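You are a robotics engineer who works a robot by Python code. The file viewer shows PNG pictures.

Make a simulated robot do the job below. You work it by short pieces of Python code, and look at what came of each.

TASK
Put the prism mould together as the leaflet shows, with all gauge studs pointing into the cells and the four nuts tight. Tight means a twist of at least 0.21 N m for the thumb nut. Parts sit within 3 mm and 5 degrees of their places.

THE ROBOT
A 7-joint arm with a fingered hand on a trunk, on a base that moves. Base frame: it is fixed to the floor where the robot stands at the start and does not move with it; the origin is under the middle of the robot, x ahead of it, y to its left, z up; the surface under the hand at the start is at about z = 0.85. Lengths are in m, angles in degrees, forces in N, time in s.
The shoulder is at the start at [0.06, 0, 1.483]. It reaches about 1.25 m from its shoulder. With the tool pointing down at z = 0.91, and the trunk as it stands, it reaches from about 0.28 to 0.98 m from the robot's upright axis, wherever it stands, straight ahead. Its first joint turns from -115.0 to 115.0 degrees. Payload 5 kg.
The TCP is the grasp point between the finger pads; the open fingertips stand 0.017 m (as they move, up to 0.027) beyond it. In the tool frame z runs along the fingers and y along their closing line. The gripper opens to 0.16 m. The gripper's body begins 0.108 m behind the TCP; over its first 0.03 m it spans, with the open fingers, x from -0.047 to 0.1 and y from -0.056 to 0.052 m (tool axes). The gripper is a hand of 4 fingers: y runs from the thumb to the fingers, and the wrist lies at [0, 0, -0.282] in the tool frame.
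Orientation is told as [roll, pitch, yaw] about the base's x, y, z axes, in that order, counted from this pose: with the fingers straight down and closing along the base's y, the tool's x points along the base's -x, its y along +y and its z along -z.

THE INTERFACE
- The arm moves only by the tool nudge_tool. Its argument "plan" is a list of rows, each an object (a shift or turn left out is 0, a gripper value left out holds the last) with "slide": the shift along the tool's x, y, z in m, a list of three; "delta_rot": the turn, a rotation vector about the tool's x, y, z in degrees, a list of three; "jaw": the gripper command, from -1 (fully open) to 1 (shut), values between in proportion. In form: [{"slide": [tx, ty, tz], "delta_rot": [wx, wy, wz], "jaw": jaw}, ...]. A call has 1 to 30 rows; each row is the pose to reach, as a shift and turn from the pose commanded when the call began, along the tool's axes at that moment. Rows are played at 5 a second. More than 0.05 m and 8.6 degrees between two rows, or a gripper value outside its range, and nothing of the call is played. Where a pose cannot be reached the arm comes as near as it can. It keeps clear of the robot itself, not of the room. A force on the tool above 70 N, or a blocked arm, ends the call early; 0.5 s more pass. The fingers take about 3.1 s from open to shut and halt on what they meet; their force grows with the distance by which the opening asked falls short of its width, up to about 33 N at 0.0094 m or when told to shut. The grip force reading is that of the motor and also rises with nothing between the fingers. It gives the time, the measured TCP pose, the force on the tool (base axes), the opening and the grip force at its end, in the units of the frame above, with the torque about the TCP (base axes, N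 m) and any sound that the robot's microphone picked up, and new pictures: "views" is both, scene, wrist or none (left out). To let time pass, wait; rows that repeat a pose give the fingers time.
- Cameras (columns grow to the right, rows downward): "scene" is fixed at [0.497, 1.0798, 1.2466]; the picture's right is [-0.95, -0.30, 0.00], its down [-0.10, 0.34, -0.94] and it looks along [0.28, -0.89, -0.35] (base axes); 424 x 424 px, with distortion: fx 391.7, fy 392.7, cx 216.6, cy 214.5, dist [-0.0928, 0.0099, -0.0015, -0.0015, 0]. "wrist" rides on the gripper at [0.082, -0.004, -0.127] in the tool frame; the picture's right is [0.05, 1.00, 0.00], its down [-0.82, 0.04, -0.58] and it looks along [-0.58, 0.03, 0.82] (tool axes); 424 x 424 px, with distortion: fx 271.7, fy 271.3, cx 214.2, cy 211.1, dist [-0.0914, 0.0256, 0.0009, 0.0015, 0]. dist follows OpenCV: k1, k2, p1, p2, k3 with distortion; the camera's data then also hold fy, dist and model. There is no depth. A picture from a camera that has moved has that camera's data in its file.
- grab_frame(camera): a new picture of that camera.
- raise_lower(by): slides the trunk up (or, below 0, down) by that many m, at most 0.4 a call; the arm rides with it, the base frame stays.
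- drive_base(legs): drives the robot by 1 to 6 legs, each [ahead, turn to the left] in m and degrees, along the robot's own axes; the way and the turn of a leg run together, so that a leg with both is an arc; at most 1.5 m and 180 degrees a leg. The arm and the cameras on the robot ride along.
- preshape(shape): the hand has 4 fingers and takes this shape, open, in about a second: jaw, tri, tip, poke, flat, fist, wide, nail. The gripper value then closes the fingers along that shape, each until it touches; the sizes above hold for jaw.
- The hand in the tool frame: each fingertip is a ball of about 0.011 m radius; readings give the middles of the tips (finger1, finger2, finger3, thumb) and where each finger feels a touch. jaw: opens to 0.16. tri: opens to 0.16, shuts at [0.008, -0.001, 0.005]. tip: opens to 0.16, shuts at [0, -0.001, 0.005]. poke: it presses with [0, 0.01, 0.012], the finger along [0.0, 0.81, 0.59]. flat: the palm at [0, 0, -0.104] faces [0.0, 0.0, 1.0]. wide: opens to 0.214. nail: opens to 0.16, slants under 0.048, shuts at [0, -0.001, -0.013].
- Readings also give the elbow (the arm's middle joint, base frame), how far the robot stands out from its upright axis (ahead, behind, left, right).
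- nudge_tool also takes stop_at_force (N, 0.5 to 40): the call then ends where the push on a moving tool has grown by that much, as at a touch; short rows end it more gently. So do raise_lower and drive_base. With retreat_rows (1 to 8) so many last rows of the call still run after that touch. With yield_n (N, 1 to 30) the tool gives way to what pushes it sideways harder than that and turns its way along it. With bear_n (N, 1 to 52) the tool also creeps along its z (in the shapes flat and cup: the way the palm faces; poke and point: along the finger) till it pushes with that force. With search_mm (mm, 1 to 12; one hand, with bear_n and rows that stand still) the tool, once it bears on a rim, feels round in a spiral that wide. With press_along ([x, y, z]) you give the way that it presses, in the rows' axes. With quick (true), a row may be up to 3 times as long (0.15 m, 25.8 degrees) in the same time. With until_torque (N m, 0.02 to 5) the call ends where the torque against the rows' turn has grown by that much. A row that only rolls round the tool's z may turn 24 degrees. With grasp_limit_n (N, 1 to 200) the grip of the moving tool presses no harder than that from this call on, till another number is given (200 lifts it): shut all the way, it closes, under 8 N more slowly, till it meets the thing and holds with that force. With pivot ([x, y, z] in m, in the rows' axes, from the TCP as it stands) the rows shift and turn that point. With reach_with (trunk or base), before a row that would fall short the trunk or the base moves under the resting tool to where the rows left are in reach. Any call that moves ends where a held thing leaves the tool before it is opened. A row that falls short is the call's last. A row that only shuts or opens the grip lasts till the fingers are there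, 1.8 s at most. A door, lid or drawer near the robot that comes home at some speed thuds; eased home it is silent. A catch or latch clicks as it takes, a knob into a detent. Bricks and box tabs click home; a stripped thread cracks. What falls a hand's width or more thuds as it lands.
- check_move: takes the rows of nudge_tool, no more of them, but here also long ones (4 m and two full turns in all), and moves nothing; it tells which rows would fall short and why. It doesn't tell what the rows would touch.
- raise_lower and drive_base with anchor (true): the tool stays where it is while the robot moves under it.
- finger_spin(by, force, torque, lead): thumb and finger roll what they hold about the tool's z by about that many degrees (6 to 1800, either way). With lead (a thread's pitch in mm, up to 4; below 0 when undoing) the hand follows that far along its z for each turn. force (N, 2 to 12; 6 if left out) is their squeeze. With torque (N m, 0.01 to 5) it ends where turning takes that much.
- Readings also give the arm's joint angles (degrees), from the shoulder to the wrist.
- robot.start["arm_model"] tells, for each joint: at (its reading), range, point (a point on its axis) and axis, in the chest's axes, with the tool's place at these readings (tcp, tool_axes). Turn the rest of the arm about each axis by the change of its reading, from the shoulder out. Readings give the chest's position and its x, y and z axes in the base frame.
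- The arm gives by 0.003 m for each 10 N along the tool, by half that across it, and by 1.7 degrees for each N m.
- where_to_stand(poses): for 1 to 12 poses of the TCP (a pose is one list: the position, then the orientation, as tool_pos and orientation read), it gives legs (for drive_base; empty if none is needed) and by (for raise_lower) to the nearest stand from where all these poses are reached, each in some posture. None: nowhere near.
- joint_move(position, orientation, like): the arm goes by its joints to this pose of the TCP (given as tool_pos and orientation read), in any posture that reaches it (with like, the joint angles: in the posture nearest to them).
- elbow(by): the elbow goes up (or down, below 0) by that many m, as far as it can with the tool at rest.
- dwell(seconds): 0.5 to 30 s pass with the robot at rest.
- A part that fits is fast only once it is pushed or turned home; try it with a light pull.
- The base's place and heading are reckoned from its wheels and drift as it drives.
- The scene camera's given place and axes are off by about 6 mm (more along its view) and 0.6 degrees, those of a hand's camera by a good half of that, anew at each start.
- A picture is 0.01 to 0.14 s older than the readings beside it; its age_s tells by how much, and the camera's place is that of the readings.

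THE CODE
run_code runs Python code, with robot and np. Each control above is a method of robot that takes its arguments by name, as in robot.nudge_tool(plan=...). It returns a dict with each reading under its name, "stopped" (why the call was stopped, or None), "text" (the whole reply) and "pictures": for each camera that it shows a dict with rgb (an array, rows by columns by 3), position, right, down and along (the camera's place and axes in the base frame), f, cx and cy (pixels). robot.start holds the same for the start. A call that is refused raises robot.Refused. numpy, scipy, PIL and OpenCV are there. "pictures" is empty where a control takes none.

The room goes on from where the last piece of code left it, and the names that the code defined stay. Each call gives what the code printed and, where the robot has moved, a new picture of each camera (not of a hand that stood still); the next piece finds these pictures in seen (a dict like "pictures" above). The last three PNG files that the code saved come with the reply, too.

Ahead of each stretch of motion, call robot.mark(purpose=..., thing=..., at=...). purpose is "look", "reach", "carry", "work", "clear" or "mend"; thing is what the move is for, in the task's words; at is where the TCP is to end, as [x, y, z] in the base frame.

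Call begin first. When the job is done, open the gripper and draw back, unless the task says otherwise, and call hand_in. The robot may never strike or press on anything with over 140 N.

Request:
begin()

```text
The code runs in /workdir/runs/start0.
clock: 0.0
tool_pos: [0.5651, -0.2247, 1.1059]
orientation: [0.0, 0.0, 0.1]
wrist_force: [-0.8, 1.1, 0.3]
moment: [0.04, 0.0, 0.0]
opening: 0.1599
gripper_force: 0.0
shape: jaw
fingertips: [[0.0304, 0.0901, 0.006], [-0.0002, 0.0899, 0.0068], [-0.0296, 0.0904, 0.0064], [-0.0006, -0.0921, 0.0033]]
joint angles: [28.0, 43.6, 4.7, 119.3, -10.9, 17.5, -104.2]
elbow: [0.3931, -0.1761, 1.8168]
trunk travel left (down, up): [-0.838, 0.152]
robot x, y, heading: [0.0006, -0.0011, -0.0]
stands out: [0.625, 0.31, 0.35, 0.35]
chest position: [-0.0007, -0.0, 1.4823]
chest axes: [[1.0, 0.0, -0.0001], [0.0, 1.0, 0.0], [0.0001, 0.0, 1.0]]
at 0 s; pictures: scene, wrist
```

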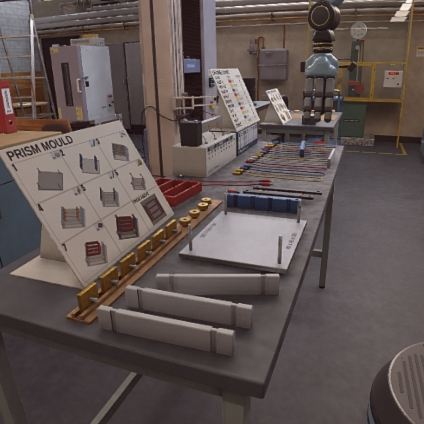

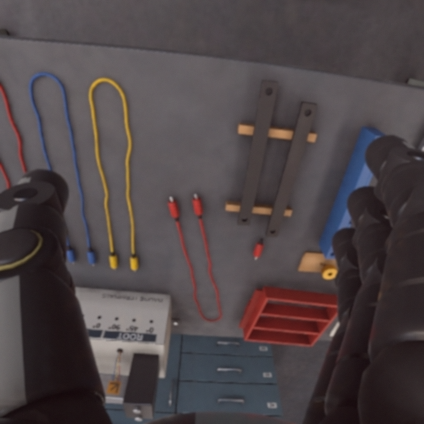

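```python
import os, cv2
from PIL import Image
print(os.getcwd())
print({k:v for k,v in robot.start.items() if k not in ('pictures','text')})
P=robot.start['pictures']
for k in P: print(k,{a:b for a,b in P[k].items() if a!='rgb'})
def save(img,name,box=None,s=3):
    a=img
    if box: a=a[box[1]:box[3],box[0]:box[2]]
    a=cv2.resize(a,None,fx=s,fy=s,interpolation=cv2.INTER_CUBIC)
    Image.fromarray(a).save(name)
save(P['scene']['rgb'],'s0.png',None,3)
save(P['scene']['rgb'],'s0_leaf.png',(0,115,180,295),6)
save(P['wrist']['rgb'],'w0.png',None,3)
```

```text
/workdir/runs/start0
{'stopped': None, 'clock': 0.0, 'tool_pos': [0.5651, -0.2247, 1.1059], 'orientation': [0.0, 0.0, 0.1], 'wrist_force': [-0.8, 1.1, 0.3], 'moment': [0.04, 0.0, 0.0], 'opening': 0.1599, 'gripper_force': 0.0, 'shape': 'jaw', 'fingertips': [[0.0304, 0.0901, 0.006], [-0.0002, 0.0899, 0.0068], [-0.0296, 0.0904, 0.0064], [-0.0006, -0.0921, 0.0033]], 'joint angles': [28.0, 43.6, 4.7, 119.3, -10.9, 17.5, -104.2], 'elbow': [0.3931, -0.1761, 1.8168], 'trunk travel left (down, up)': [-0.838, 0.152], 'robot x, y, heading': [0.0006, -0.0011, -0.0], 'stands out': [0.625, 0.31, 0.35, 0.35], 'chest position': [-0.0007, -0.0, 1.4823], 'chest axes': [[1.0, 0.0, -0.0001], [0.0, 1.0, 0.0], [0.0001, 0.0, 1.0]], 'arm_model': {'at': [27.95, 43.64, 4.71, 119.28, -10.87, 17.47, -104.16], 'range': [[-112.0, 112.0], [-18.0, 155.0], [-147.0, 147.0], [2.0, 147.0], [-164.0, 164.0], [-115.0, 115.0], [-172.0, 172.0]], 'point': [[0.0599, 0.0, -0.0999], [0.0599, 0.0001, 0.0001], [0.1512, -0.0484, 0.1085], [0.3933, -0.1729, 0.3317], [0.4735, -0.2015, 0.2038], [0.5648, -0.2246, -0.0951], [0.5648, -0.2246, -0.1651]], 'axis': [[0.0001, 0.0, -1.0], [0.4687, 0.8834, 0.0], [0.6095, -0.3234, 0.7238], [0.4147, 0.9082, 0.0566], [0.2912, -0.0735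, -0.9538], [0.2446, 0.9696, -0.0001], [0.0001, -0.0001, -1.0]], 'slides': [False, False, False, False, False, False, False], 'tcp': [0.5648, -0.2246, -0.3768], 'tool_axes': [[-1.0, 0.0, -0.0001], [0.0, 1.0, -0.0001], [0.0001, -0.0001, -1.0]]}}
scene {'position': array([0.497 , 1.0798, 1.2466]), 'right': array([-0.955 , -0.2967,  0.    ]), 'down': array([-0.1048,  0.3372, -0.9356]), 'along': array([ 0.2776, -0.8934, -0.3531]), 'f': 391.7, 'cx': 216.6, 'cy': 214.5, 'fy': 392.7, 'dist': array([-0.0928,  0.0099, -0.0015, -0.0015,  0.    ]), 'model': 'radial', 'age_s': 0.09}
wrist {'position': array([ 0.4834, -0.2298,  1.2328]), 'right': array([-0.0522,  0.9987, -0.    ]), 'down': array([0.8159, 0.0427, 0.5766]), 'along': array([ 0.5758,  0.03  , -0.817 ]), 'f': 271.7, 'cx': 214.2, 'cy': 211.1, 'fy': 271.3, 'dist': array([-0.0914,  0.0256,  0.0009,  0.0015,  0.    ]), 'model': 'radial', 'age_s': 0.078}
at 0 s; pictures: s0.png, s0_leaf.png, w0.png
```

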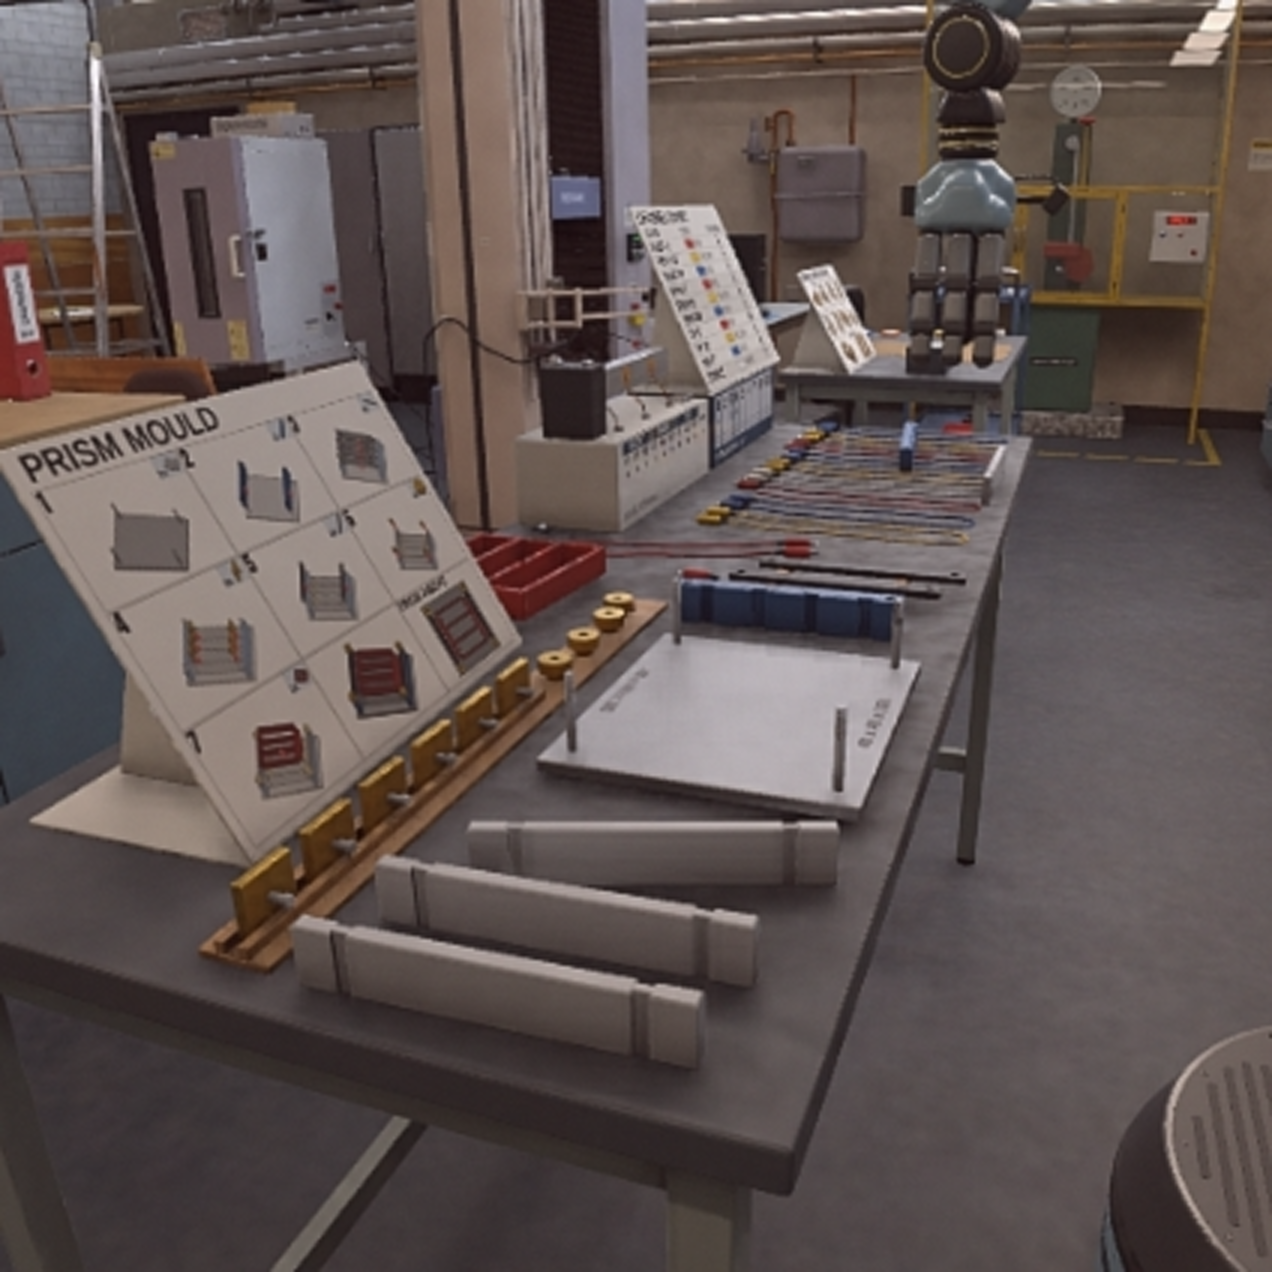

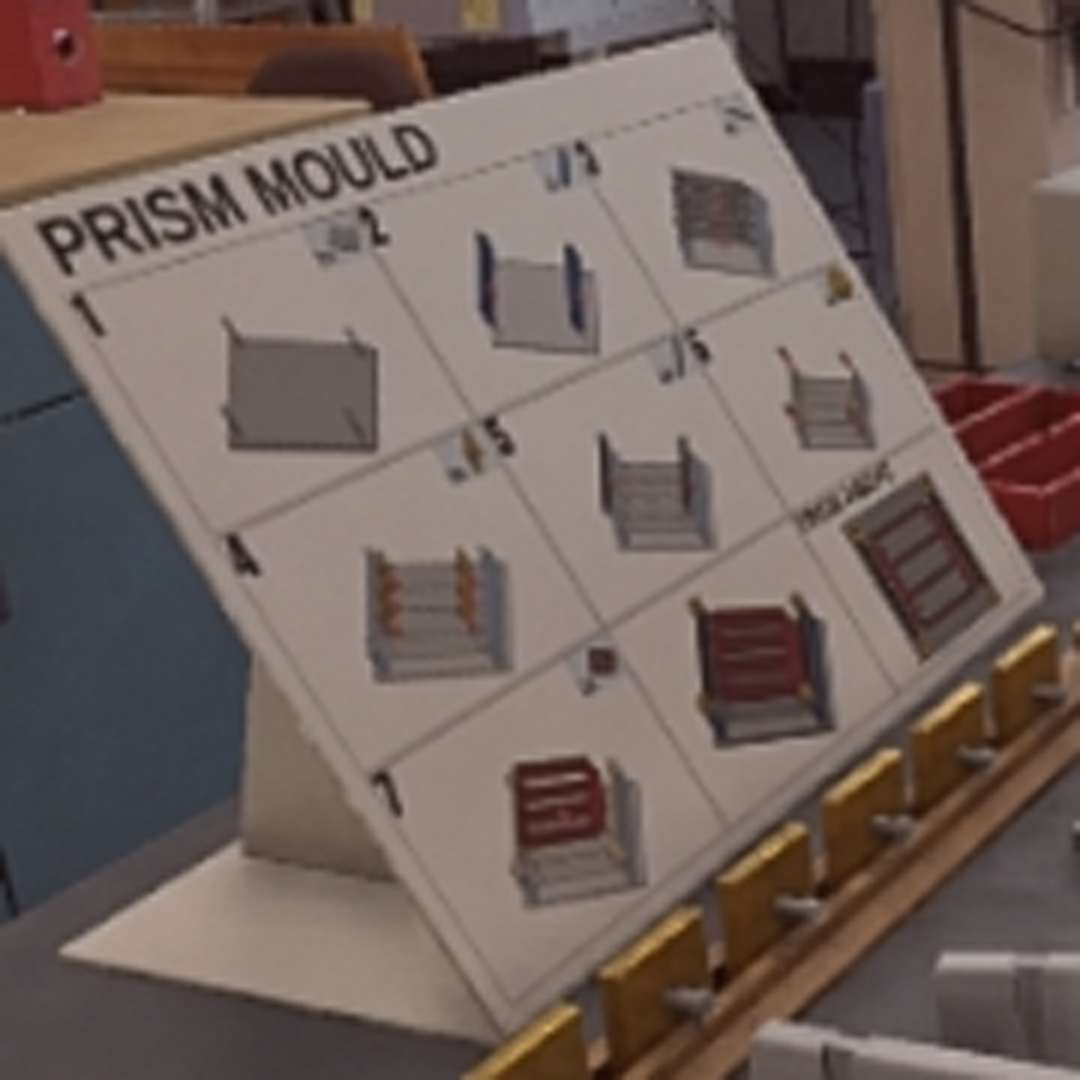

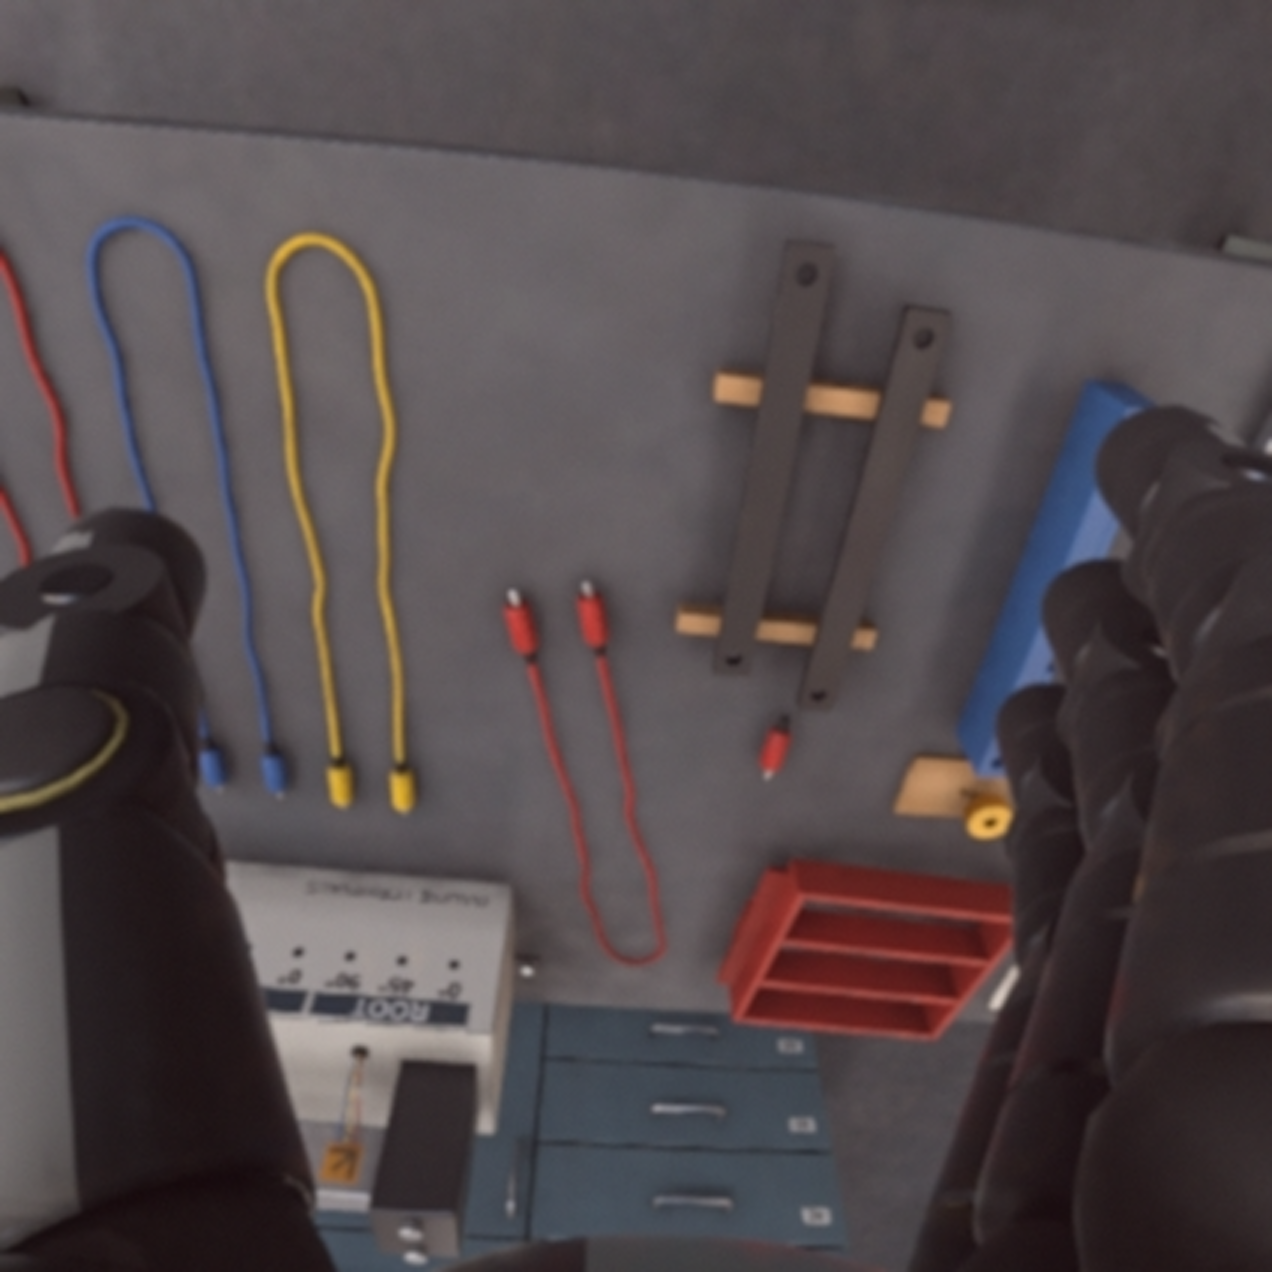

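```python
def K(c): return np.array([[c['f'],0,c['cx']],[0,c.get('fy',c['f']),c['cy']],[0,0,1.]])
def Rc(c): 
    R=np.array([c['right'],c['down'],c['along']],float)
    u,s,vt=np.linalg.svd(R); return u@vt
def ray(c,uv):
    p=cv2.undistortPointsIter(np.array(uv,float).reshape(-1,1,2),K(c),np.array(c['dist'],float),None,None,(cv2.TERM_CRITERIA_COUNT|cv2.TERM_CRITERIA_EPS,50,1e-9)).reshape(-1,2)
    d=np.c_[p,np.ones(len(p))]@Rc(c)
    return d/np.linalg.norm(d,axis=1)[:,None]
def onz(c,uv,z):
    d=ray(c,uv); o=np.array(c['position'])
    r=o+d*((z-o[2])/d[:,2])[:,None]
    return r if len(r)>1 else r[0]
def proj(c,X):
    X=np.array(X,float).reshape(-1,3)
    Y=(X-np.array(c['position']))@Rc(c).T
    p,_=cv2.projectPoints(Y,np.zeros(3),np.zeros(3),K(c),np.array(c['dist'],float))
    p=p.reshape(-1,2); return p if len(p)>1 else p[0]
def tri(obs):
    A=np.zeros((3,3));b=np.zeros(3)
    for c,uv in obs:
        d=ray(c,uv)[0];M=np.eye(3)-np.outer(d,d);A+=M;b+=M@np.array(c['position'])
    X=np.linalg.solve(A,b)
    return X,[np.round(proj(c,X)-np.array(uv),1) for c,uv in obs]
def grab(cam,n=6):
    L=[]
    for i in range(n):
        r=robot.grab_frame(camera=cam); c=r['pictures'][cam]; L.append(c['rgb'].astype(float))
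    c=dict(c); c['rgb']=np.clip(np.mean(L,0),0,255).astype(np.uint8); c['clock']=r.get('clock')
    return c
S0=grab('scene',8); W0=grab('wrist',4)
print(S0['clock'],W0['clock'])
np.set_printoptions(precision=4,suppress=True,linewidth=150)
for n,uv in dict(tabcorner=(264,386),plateA=(180,254),plateB=(286,270),plateC=(306,221),plateD=(222,212),wall1L=(100,329),wall1R=(233,356),wall3L=(157,292),wall3R=(279,295),rackA=(67,317),rackB=(90,323),rackC=(222,201),leafL=(85,287),leafR=(173,215),hopper=(173,206),tabfar=(343,146)).items():
    print(n,onz(S0,uv,0.85))
for n,uv in dict(strap1a=(269,91),strap1b=(244,220),strap2a=(307,112),strap2b=(273,231),hopA=(256,290),edgeA=(10,39),edgeB=(420,88),blue=(362,128),rack=(299,270)).items():
    print(n,onz(W0,uv,0.85))
save(S0['rgb'],'s0a.png',(150,160,330,290),7)
save(S0['rgb'],'s0b.png',(60,220,300,370),5)
```

```text
None None
tabcorner [0.5548 0.6787 0.85  ]
plateA [0.8129 0.3426 0.85  ]
plateB [0.5724 0.3469 0.85  ]
plateC [0.5578 0.0517 0.85  ]
plateD [0.7999 0.052  0.85  ]
wall1L [0.8336 0.6373 0.85  ]
wall1R [0.6103 0.6331 0.85  ]
wall3L [0.7935 0.505  0.85  ]
wall3R [0.5715 0.4473 0.85  ]
rackA [0.906  0.6269 0.85  ]
rackB [0.8585 0.6286 0.85  ]
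rackC [ 0.8282 -0.0436  0.85  ]
leafL [0.9345 0.5324 0.85  ]
leafR [0.9266 0.1172 0.85  ]
hopper [0.9572 0.046  0.85  ]
tabfar [ 0.4625 -1.1361  0.85  ]
strap1a [ 0.553 -0.153  0.85 ]
strap1b [ 0.7697 -0.1621  0.85  ]
strap2a [ 0.5771 -0.0954  0.85  ]
strap2b [ 0.792  -0.1062  0.85  ]
hopA [ 0.9602 -0.1132  0.85  ]
edgeA [ 0.5018 -0.4861  0.85  ]
edgeB [0.5322 0.0539 0.85  ]
blue [ 0.5936 -0.0088  0.85  ]
rack [ 0.8928 -0.0332  0.85  ]
at 0 s; pictures: s0a.png, s0b.png
```

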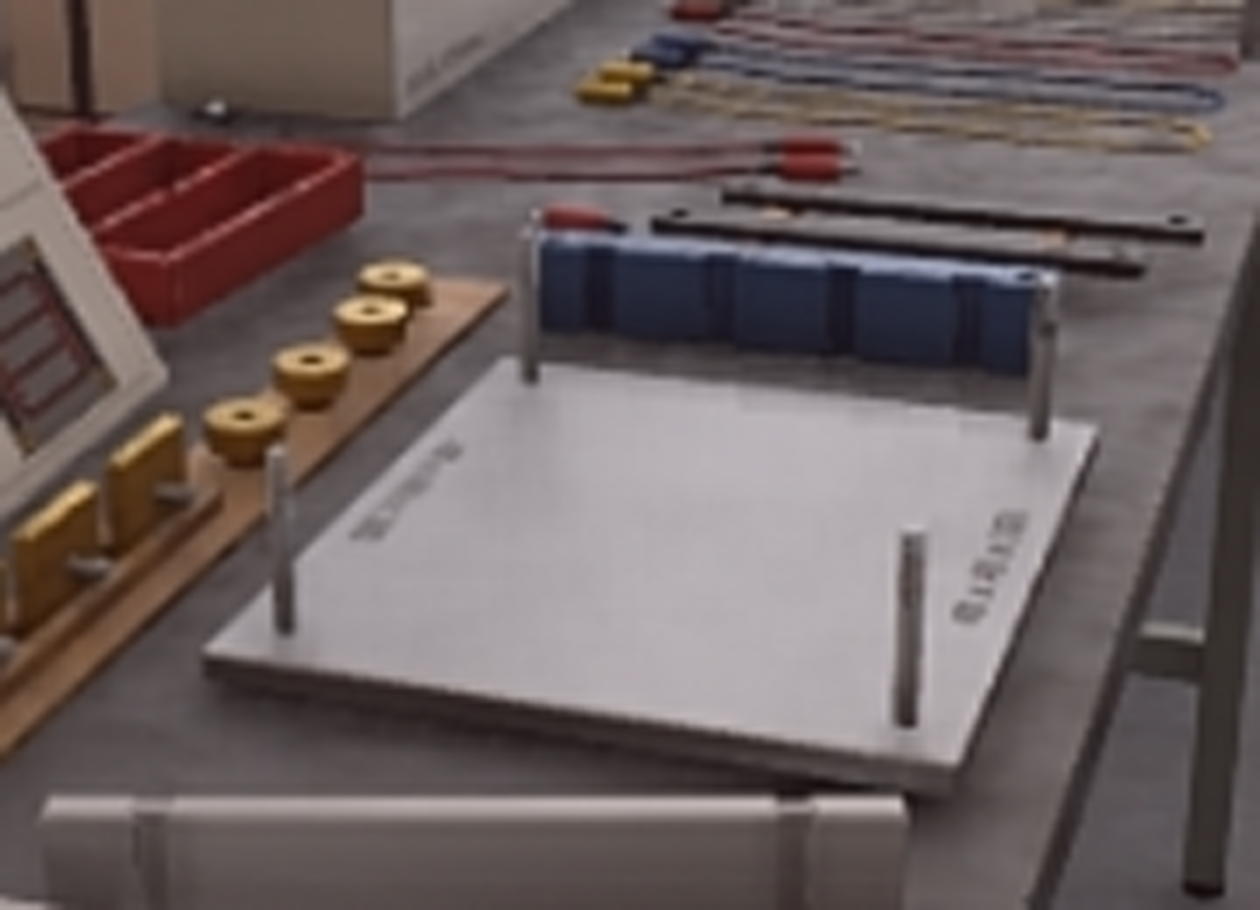

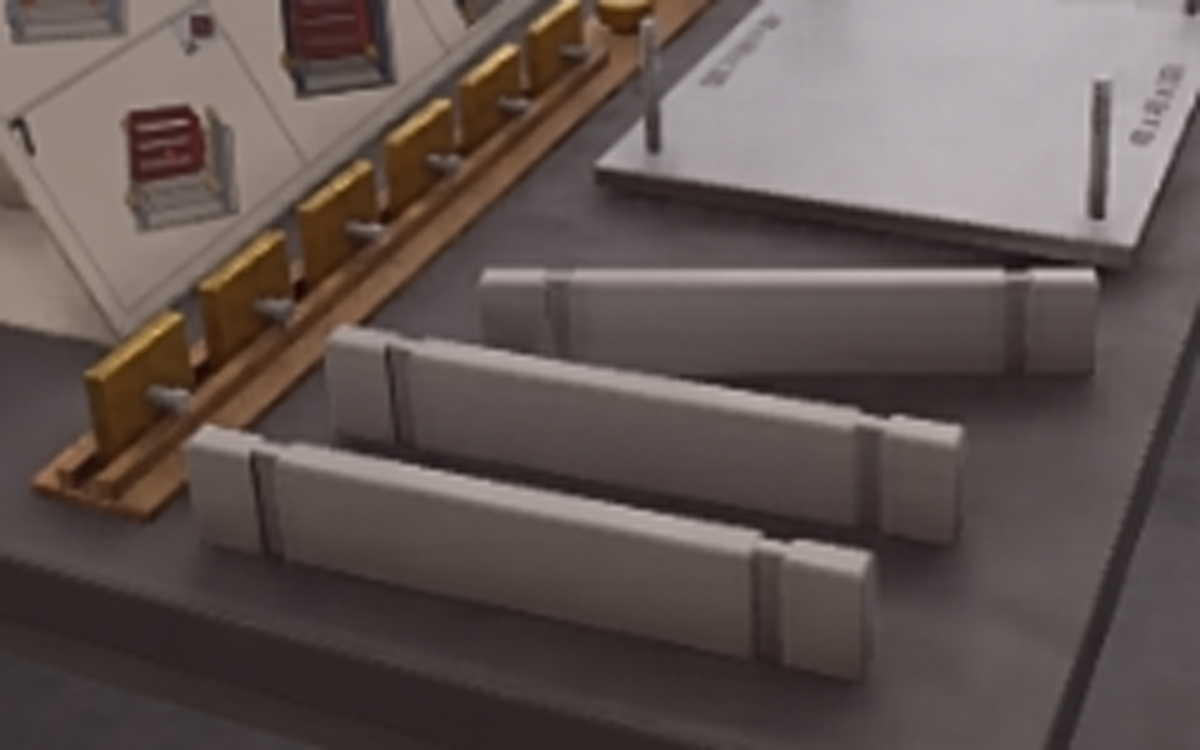

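```python
save(S0['rgb'],'s0a.png',(225,120,355,210),9)
for n,uv in dict(blueNear=(302,157),blueFar=(304,148),greyNear=(329,168),greyFar=(333,157)).items():
    print(n,onz(S0,uv,0.85))
# rectify leaflet
src=np.float32([[0,150],[120,120.5],[173.5,213],[85,287]])
dst=np.float32([[0,0],[1300,0],[1300,950],[0,950]])
Hm=cv2.getPerspectiveTransform(src,dst)
Image.fromarray(cv2.warpPerspective(S0['rgb'],Hm,(1300,950),flags=cv2.INTER_CUBIC)).save('leaf_rect.png')
```

```text
blueNear [ 0.6505 -0.7775  0.85  ]
blueFar [ 0.6622 -1.0051  0.85  ]
greyNear [ 0.5188 -0.5955  0.85  ]
greyFar [ 0.5082 -0.8267  0.85  ]
at 0 s; pictures: s0a.png, leaf_rect.png
```

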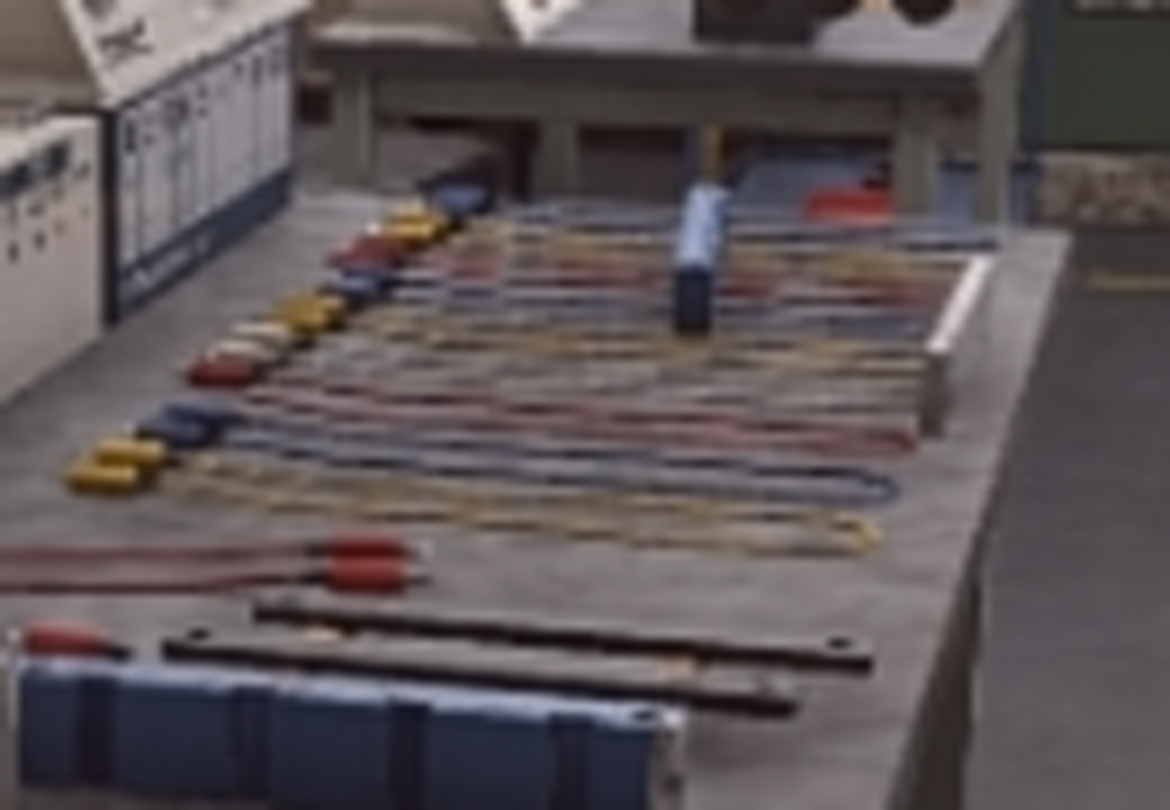

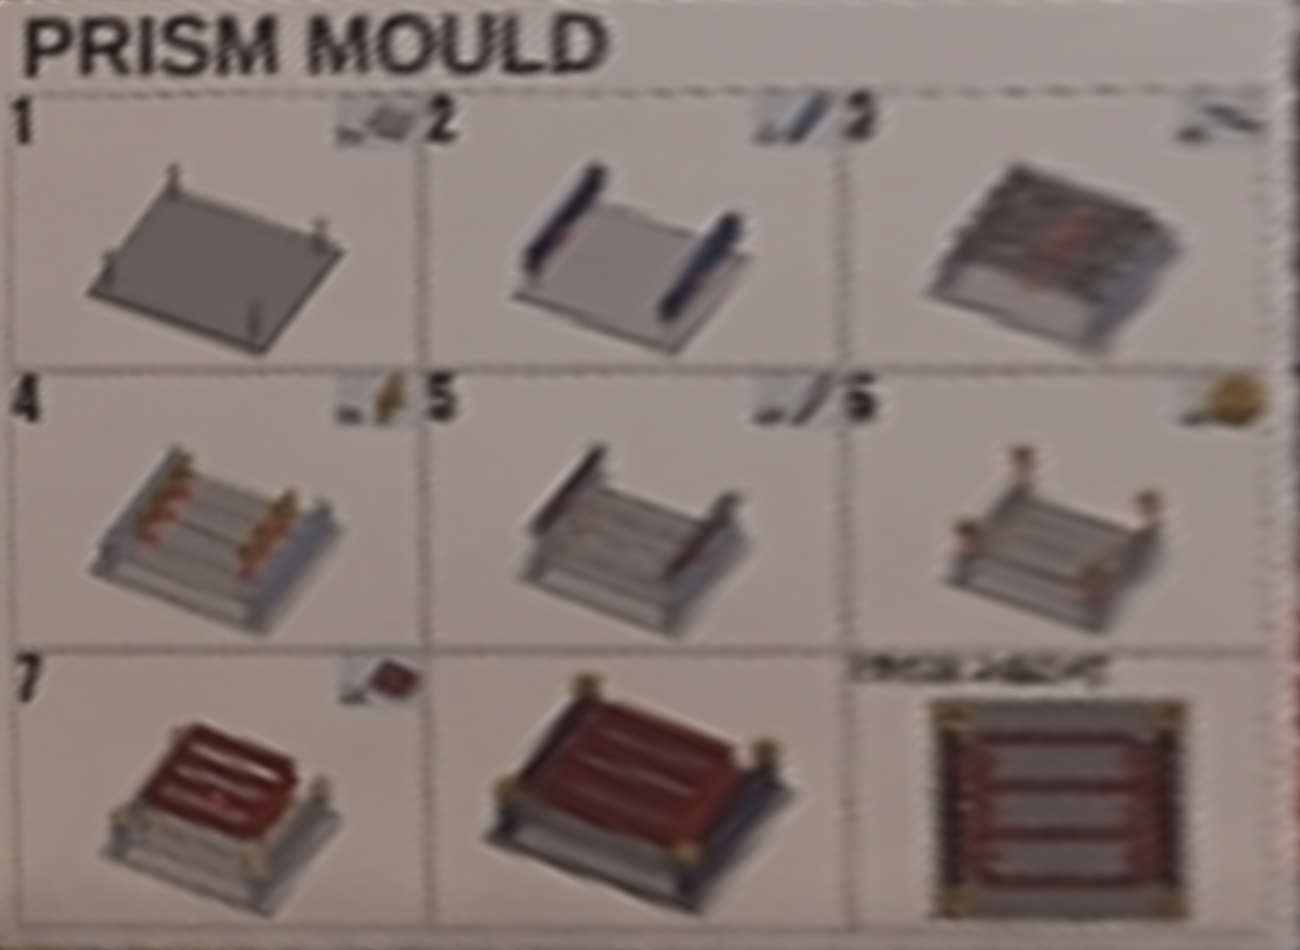

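```python
from scipy.spatial.transform import Rotation as Rot
R0=np.diag([-1.,1,-1])
def Rof(o): return Rot.from_euler('xyz',o,degrees=True).as_matrix()@R0
def Oof(R): return Rot.from_matrix(R@R0).as_euler('xyz',degrees=True)
poses=[[0.655,-0.89,0.885,0,0,-90],[0.514,-0.71,0.885,0,0,-90],[0.885,0.59,0.885,0,0,-90],[1.02,-0.03,0.885,0,0,0],[0.685,0.2,0.9,0,0,0],[0.72,0.63,0.885,0,0,0]]
for ps in [poses,poses[1:],poses[:2]]:
    r=robot.where_to_stand(poses=ps); print(r['text'])
# leaflet top corners
for uv in [(0,150),(120,120.5)]:
    d=ray(S0,uv)[0];o=S0['position']
    for y in (0.53,0.11): print(uv,o+d*(y-o[1])/d[1])
for n,uv in dict(blueNearTop=(302,149.7),blueFarTop=(303.5,141),greyNearTop=(329,159),greyFarTop=(334,148.7)).items():
    print(n,onz(S0,uv,0.89))
```

```text
legs: [[0.0, -9.5], [0.4562, 0.0], [0.0, 9.5]]
by: -0.1
legs: [[0.375, 0.0]]
by: -0.1
legs: [[0.0, -53.1], [0.375, 0.0], [0.0, 53.1]]
by: 0.0
(0, 150) [1.0871 0.53   1.1092]
(0, 150) [1.5379 0.11   1.0042]
(120, 120.5) [0.8268 0.53   1.169 ]
(120, 120.5) [1.0787 0.11   1.1097]
blueNearTop [ 0.6506 -0.7501  0.89  ]
blueFarTop [ 0.6658 -0.9854  0.89  ]
greyNearTop [ 0.5223 -0.5882  0.89  ]
greyFarTop [ 0.5073 -0.8261  0.89  ]
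at 0 s; pictures: scene, wrist
```

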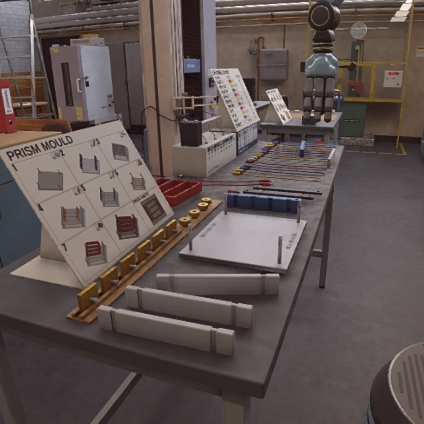

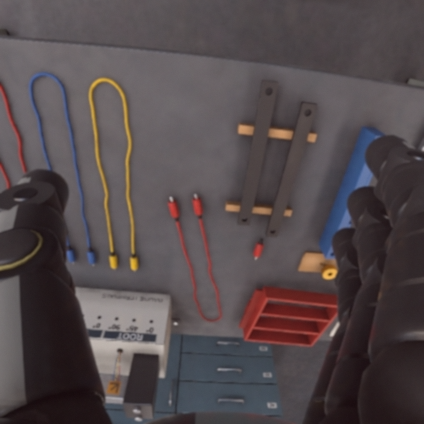

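```python
AM=robot.start['arm_model']
q0=np.array(AM['at']); PT=np.array(AM['point']); AX=np.array(AM['axis']); AX/=np.linalg.norm(AX,axis=1)[:,None]
RNG=np.array(AM['range']); T0=np.array(AM['tcp']); RT0=np.array(AM['tool_axes']).T
def fk(q,all=False):
    R=np.eye(3);t=np.zeros(3);pts=[]
    for i in range(7):
        Ri=Rot.from_rotvec(AX[i]*np.radians(q[i]-q0[i])).as_matrix()
        pts.append(R@PT[i]+t)
        t=R@(PT[i]-Ri@PT[i])+t; R=R@Ri
    return (R@T0+t,R@RT0,pts) if all else (R@T0+t,R@RT0)
from scipy.optimize import least_squares
def ik(p,R,chest,head=0,qi=None):
    Rb=Rot.from_euler('z',head,degrees=True).as_matrix()
    pl=Rb.T@(np.array(p)-chest);Rl=Rb.T@R
    if qi is None:
        az=np.degrees(np.arctan2(pl[1],pl[0]-0.06)); qi=np.array([-az,60,0,70,0,50,np.clip(-90-Oof(Rl)[2]+az,-170,170)])
    def f(q):
        a,b=fk(q); return np.r_[(a-pl)*1000,Rot.from_matrix(b@Rl.T).as_rotvec()*300,0.003*q[2]]
    s=least_squares(f,np.clip(qi,RNG[:,0]+1e-3,RNG[:,1]-1e-3),bounds=(RNG[:,0],RNG[:,1]))
    return s.x,np.linalg.norm(s.fun[:6])
print(np.linalg.norm(PT[3]-PT[1]),np.linalg.norm(PT[5]-PT[3]))
poses=[[0.658,-0.868,0.885,0,0,-90],[0.514,-0.71,0.885,0,0,-90],[0.885,0.59,0.885,0,0,-90],[1.03,-0.03,0.885,0,0,0],[0.685,0.2,0.9,0,0,0],[0.72,0.63,0.885,0,0,0]]
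for ch in [(0,0,1.482),(0.1,0,1.3),(0.13,0,1.25),(0.13,-0.03,1.25)]:
    print(ch)
    for p in poses:
        q,e=ik(p[:3],Rof(p[3:]),np.array(ch)); print('  ',p[:3],np.round(q),round(e,1))
```

```text
0.5010420341647993 0.4628643213729051
(0, 0, 1.482)
   [0.658, -0.868, 0.885] [ 56. 103.   5.  10.  -6.  54. -55.] 103.5
   [0.514, -0.71, 0.885] [ 57.  85.   0.  52.   0.  42. -57.] 0.0
   [0.885, 0.59, 0.885] [-35. 103.   4.  10.  -4.  57.  36.] 74.3
   [1.03, -0.03, 0.885] [  2. 104.   6.  10.  -6.  61. -91.] 42.6
   [0.685, 0.2, 0.9] [-18.  70.  -0.  93.   0.  16. -72.] 0.0
   [0.72, 0.63, 0.885] [-43. 104.   8.  10.  -8.  65. -46.] 1.2
(0.1, 0, 1.3)
   [0.658, -0.868, 0.885] [ 61.  93.  14.  10. -14.  73. -59.] 33.6
   [0.514, -0.71, 0.885] [ 63.  63.  -0.  77.   0.  40. -64.] 0.0
   [0.885, 0.59, 0.885] [-39.  82.   0.  33.   0.  64.  39.] 0.0
   [1.03, -0.03, 0.885] [  2.  71.   0.  58.   0.  51. -92.] 0.0
   [0.685, 0.2, 0.9] [-21.  47.  -0. 117.   0.  16. -69.] 0.0
   [0.72, 0.63, 0.885] [-48.  68.   0.  66.   0.  47. -42.] 0.0
(0.13, 0, 1.25)
   [0.658, -0.868, 0.885] [ 63.  90.  14.  10. -14.  77. -60.] 18.9
   [0.514, -0.71, 0.885] [ 65.  57.  -0.  81.   0.  41. -65.] 0.0
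   [0.885, 0.59, 0.885] [-40.  73.   0.  47.   0.  60.  40.] 0.0
   [1.03, -0.03, 0.885] [  2.  63.   0.  68.   0.  49. -92.] 0.0
   [0.685, 0.2, 0.9] [-22.  40.  -0. 123.   0.  18. -68.] 0.0
   [0.72, 0.63, 0.885] [-50.  61.  -0.  72.   0.  47. -40.] 0.0
(0.13, -0.03, 1.25)
   [0.658, -0.868, 0.885] [ 61.  89.   0.  13.   0.  78. -61.] 0.0
   [0.514, -0.71, 0.885] [ 65.  55.  -0.  87.   0.  38. -65.] 0.0
   [0.885, 0.59, 0.885] [-42.  77.   0.  38.   0.  65.  42.] 0.0
   [1.03, -0.03, 0.885] [ -0.  63.   0.  68.   0.  49. -90.] 0.0
   [0.685, 0.2, 0.9] [-25.  40.  -0. 121.   0.  19. -65.] 0.0
   [0.72, 0.63, 0.885] [-51.  64.   0.  66.   0.  50. -39.] 0.0
at 0 s; pictures: none, as the robot has not moved
```

```python
print('leg',onz(S0,(322,287),0.0),onz(W0,(4,34),0.0),onz(W0,(412,82),0.0))
for z in (0.2,0.3,0.4):
    X=onz(S0,[(423,343),(400,353),(388,375),(400,405),(370,400),(367,420)],z); print(z,np.round(X[:,:2],2).tolist(),np.round(np.linalg.norm(X[:,:2],axis=1),2))
th=np.radians(-20);L=0.15
b=np.array([L*np.sin(th)/th,L*(1-np.cos(th))/th,1.28]);print(b)
for p in poses+[[0.59,0.07,0.93,0,0,-90],[0.62,0.25,1.12,0,0,0]]:
    q,e=ik(p[:3],Rof(p[3:]),b,-20); print('  ',p[:3],np.round(q),round(e,1))
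```

```text
leg [ 0.4921 -1.0717  0.    ] [ 0.5254 -1.0739  0.    ] [0.6199 0.6361 0.    ]
0.2 [[0.06, -0.39], [0.16, -0.3], [0.22, -0.15], [0.19, -0.01], [0.29, -0.01], [0.3, 0.08]] [0.39 0.34 0.27 0.19 0.29 0.31]
0.3 [[0.1, -0.25], [0.19, -0.16], [0.24, -0.04], [0.22, 0.09], [0.31, 0.09], [0.32, 0.17]] [0.26 0.25 0.25 0.23 0.32 0.36]
0.4 [[0.14, -0.11], [0.22, -0.03], [0.27, 0.08], [0.25, 0.2], [0.33, 0.2], [0.34, 0.27]] [0.18 0.23 0.28 0.31 0.38 0.43]
[ 0.147  -0.0259  1.28  ]
   [0.658, -0.868, 0.885] [ 41.  81.   0.  32.   0.  66. -61.] 0.0
   [0.514, -0.71, 0.885] [ 45.  56.  -0.  90.   0.  34. -65.] 0.0
   [0.885, 0.59, 0.885] [-63.  80.   0.  36.   0.  64.  43.] 0.0
   [1.03, -0.03, 0.885] [-21.  64.   0.  70.   0.  45. -89.] 0.0
   [0.685, 0.2, 0.9] [-47.  43.  -0. 121.   0.  16. -63.] 0.0
   [0.72, 0.63, 0.885] [-73.  67.   0.  64.   0.  49. -37.] 0.0
   [0.59, 0.07, 0.93] [-37.  35.  -0. 140.   0.   5.  17.] 0.0
   [0.62, 0.25, 1.12] [-55.  18.  -0. 124.   0.  38. -55.] 0.0
at 0 s; pictures: none, as the robot has not moved
```

```python
ST={'r':robot.start,'jaw':-1.0}
def show(r):
    keys=['clock','stopped','tool_pos','orientation','wrist_force','moment','opening','gripper_force']
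    print(' | '.join(f"{k}:{r.get(k)}" for k in keys))
    extra=[k for k in r if k not in keys+['text','pictures','shape','fingertips','joint angles','elbow','trunk travel left (down, up)','robot x, y, heading','stands out','chest position','chest axes']]
    for k in extra: print('   ',k,r[k])
def upd(r,quiet=False):
    ST['r']=r
    if not quiet: show(r)
    return r
robot.mark(purpose='reach',thing='prism mould parts (stand that reaches them all)',at=[0.565,-0.225,1.106])
r=upd(robot.drive_base(legs=[[0.15,-20]],anchor=True))
r=upd(robot.raise_lower(by=-0.19,anchor=True))
print(r['text'])
```

```text
clock:3.9 | stopped:None | tool_pos:[0.5648, -0.2264, 1.1042] | orientation:[0.0, -0.1, -0.5] | wrist_force:[0.3, 0.2, 0.6] | moment:[-0.01, 0.0, 0.01] | opening:0.1599 | gripper_force:0.1
clock:7.2 | stopped:None | tool_pos:[0.5637, -0.2277, 1.1056] | orientation:[0.0, -0.1, -0.5] | wrist_force:[0.0, -0.4, 0.3] | moment:[-0.02, 0.03, -0.01] | opening:0.1599 | gripper_force:0.1
clock: 7.2
tool_pos: [0.5637, -0.2277, 1.1056]
orientation: [0.0, -0.1, -0.5]
wrist_force: [0.0, -0.4, 0.3]
moment: [-0.02, 0.03, -0.01]
opening: 0.1599
gripper_force: 0.1
shape: jaw
fingertips: [[0.0297, 0.0903, 0.006], [0.0003, 0.0897, 0.0064], [-0.0302, 0.0893, 0.0066], [-0.0006, -0.0921, 0.0033]]
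joint angles: [20.3, 12.4, 15.2, 139.6, -6.9, 28.5, -109.2]
elbow: [0.3226, -0.1367, 1.7689]
trunk travel left (down, up): [-0.648, 0.342]
robot x, y, heading: [0.1489, -0.0264, -20.5]
stands out: [0.515, 0.31, 0.35, 0.35]
chest position: [0.1469, -0.0255, 1.2923]
chest axes: [[0.9373, -0.3486, 0.0001], [0.3486, 0.9373, -0.0002], [0.0, 0.0002, 1.0]]
at 7 s; pictures: scene, wrist
```

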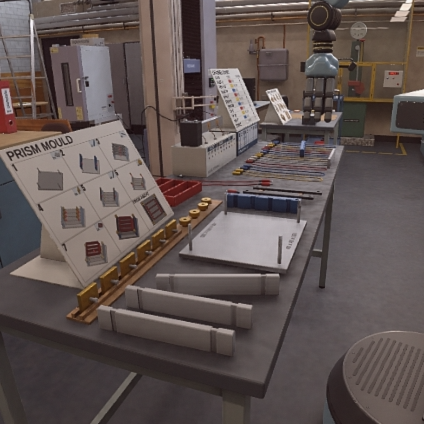

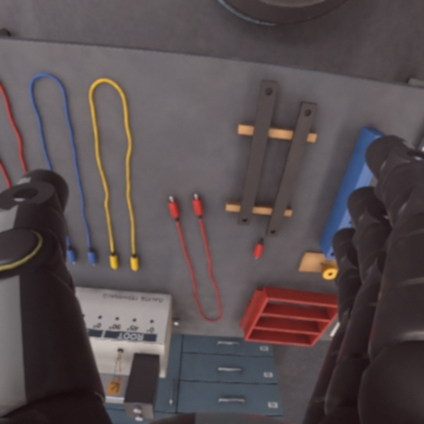

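```python
from scipy.spatial.transform import Slerp
LOG=[]
def cur():
    r=ST['r']; return np.array(r['tool_pos'],float),Rof(r['orientation'])
def asR(o):
    o=np.array(o,float); return o if o.shape==(3,3) else Rof(o)
def path_rows(wps,step=0.04,astep=8.0,blend=1.0,ease=True):
    """wps: dicts p,o,jaw,step -> list of (p,R,jaw) absolute"""
    p,R=cur(); j=ST['jaw']; Ps=[p];Rs=[R];Js=[j];T=[0.]
    for w in wps:
        p2=np.array(w.get('p',Ps[-1]),float); R2=asR(w['o']) if 'o' in w else Rs[-1]; j2=w.get('jaw',Js[-1])
        ang=np.degrees(Rot.from_matrix(R2@Rs[-1].T).magnitude())
        dt=max(np.linalg.norm(p2-Ps[-1])/w.get('step',step),ang/w.get('astep',astep),w.get('n',0),0.05)
        Ps.append(p2);Rs.append(R2);Js.append(j2);T.append(T[-1]+dt)
    T=np.array(T);Ps=np.array(Ps)
    # rotations as accumulated rotvec-free quaternions
    sl=Slerp(T,Rot.from_matrix(np.array(Rs)))
    b=blend if (ease or len(wps)>1) else 0.0
    n=int(np.ceil(T[-1]+b-1e-6)); out=[]
    for k in range(1,n+1):
        tc=k*(T[-1]+b)/n-b/2
        ts=np.clip(tc+np.linspace(-b/2,b/2,9),0,T[-1])
        pp=np.array([np.interp(ts,T,Ps[:,i]).mean() for i in range(3)])
        out.append((pp,sl(ts).mean().as_matrix(),float(np.interp(ts,T,Js).mean())))
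    return out
def to_rows(seq,p0,Rz):
    return [dict(slide=[float(x) for x in Rz.T@(p-p0)],delta_rot=[float(x) for x in Rot.from_matrix(Rz.T@R).as_rotvec(degrees=True)],jaw=float(np.clip(j,-1,1))) for p,R,j in seq]
def go(wps,step=0.04,astep=8.0,blend=1.0,ease=True,hold=0,quiet=False,**kw):
    if isinstance(wps,dict): wps=[wps]
    seq=path_rows(wps,step,astep,blend,ease); seq+= [seq[-1]]*hold
    nch=int(np.ceil(len(seq)/30)); per=int(np.ceil(len(seq)/nch))
    p0,Rz=cur()
    for i in range(0,len(seq),per):
        ch=seq[i:i+per]
        r=robot.nudge_tool(plan=to_rows(ch,p0,Rz),**kw)
        ST['jaw']=float(np.clip(ch[-1][2],-1,1)); upd(r,quiet and not r['stopped']); LOG.append(r)
        if r['stopped']: break
        p0,Rz=ch[-1][0],ch[-1][1]
    return r
def chk(wps,**k):
    if isinstance(wps,dict): wps=[wps]
    p0,Rz=cur(); seq=[];p,R=p0,Rz
    for w in wps:
        p=np.array(w.get('p',p),float);R=asR(w['o']) if 'o' in w else R; seq.append((p,R,ST['jaw']))
    print(robot.check_move(plan=to_rows(seq,p0,Rz))['text'])
V={}
def look(name,n=4,s=3,box=None):
    c=grab('wrist',n); c['tcp'],c['R']=cur(); c['r']=ST['r']; V[name]=c
    save(c['rgb'],name+'.png',box,s); return c
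W1=look('w1')
robot.mark(purpose='look',thing='base plate and leaflet',at=[0.63,0.19,1.08])
r=go(dict(p=[0.63,0.19,1.08],o=[0,0,0]))
c=look('w2'); print(r['joint angles'],r['chest position'])
```

```text
clock:10.2 | stopped:None | tool_pos:[0.6306, 0.1901, 1.0791] | orientation:[-0.2, 0.1, -0.2] | wrist_force:[0.4, 1.1, -0.4] | moment:[0.01, -0.01, 0.01] | opening:0.1599 | gripper_force:0.0
    joints allow a turn about the tool's z of [280.0, -170.0]
[-30.5, 23.2, 21.6, 128.8, -16.5, 30.9, -45.4] [0.1469, -0.0257, 1.2924]
at 10 s; pictures: scene, wrist, w1.png, w2.png
```

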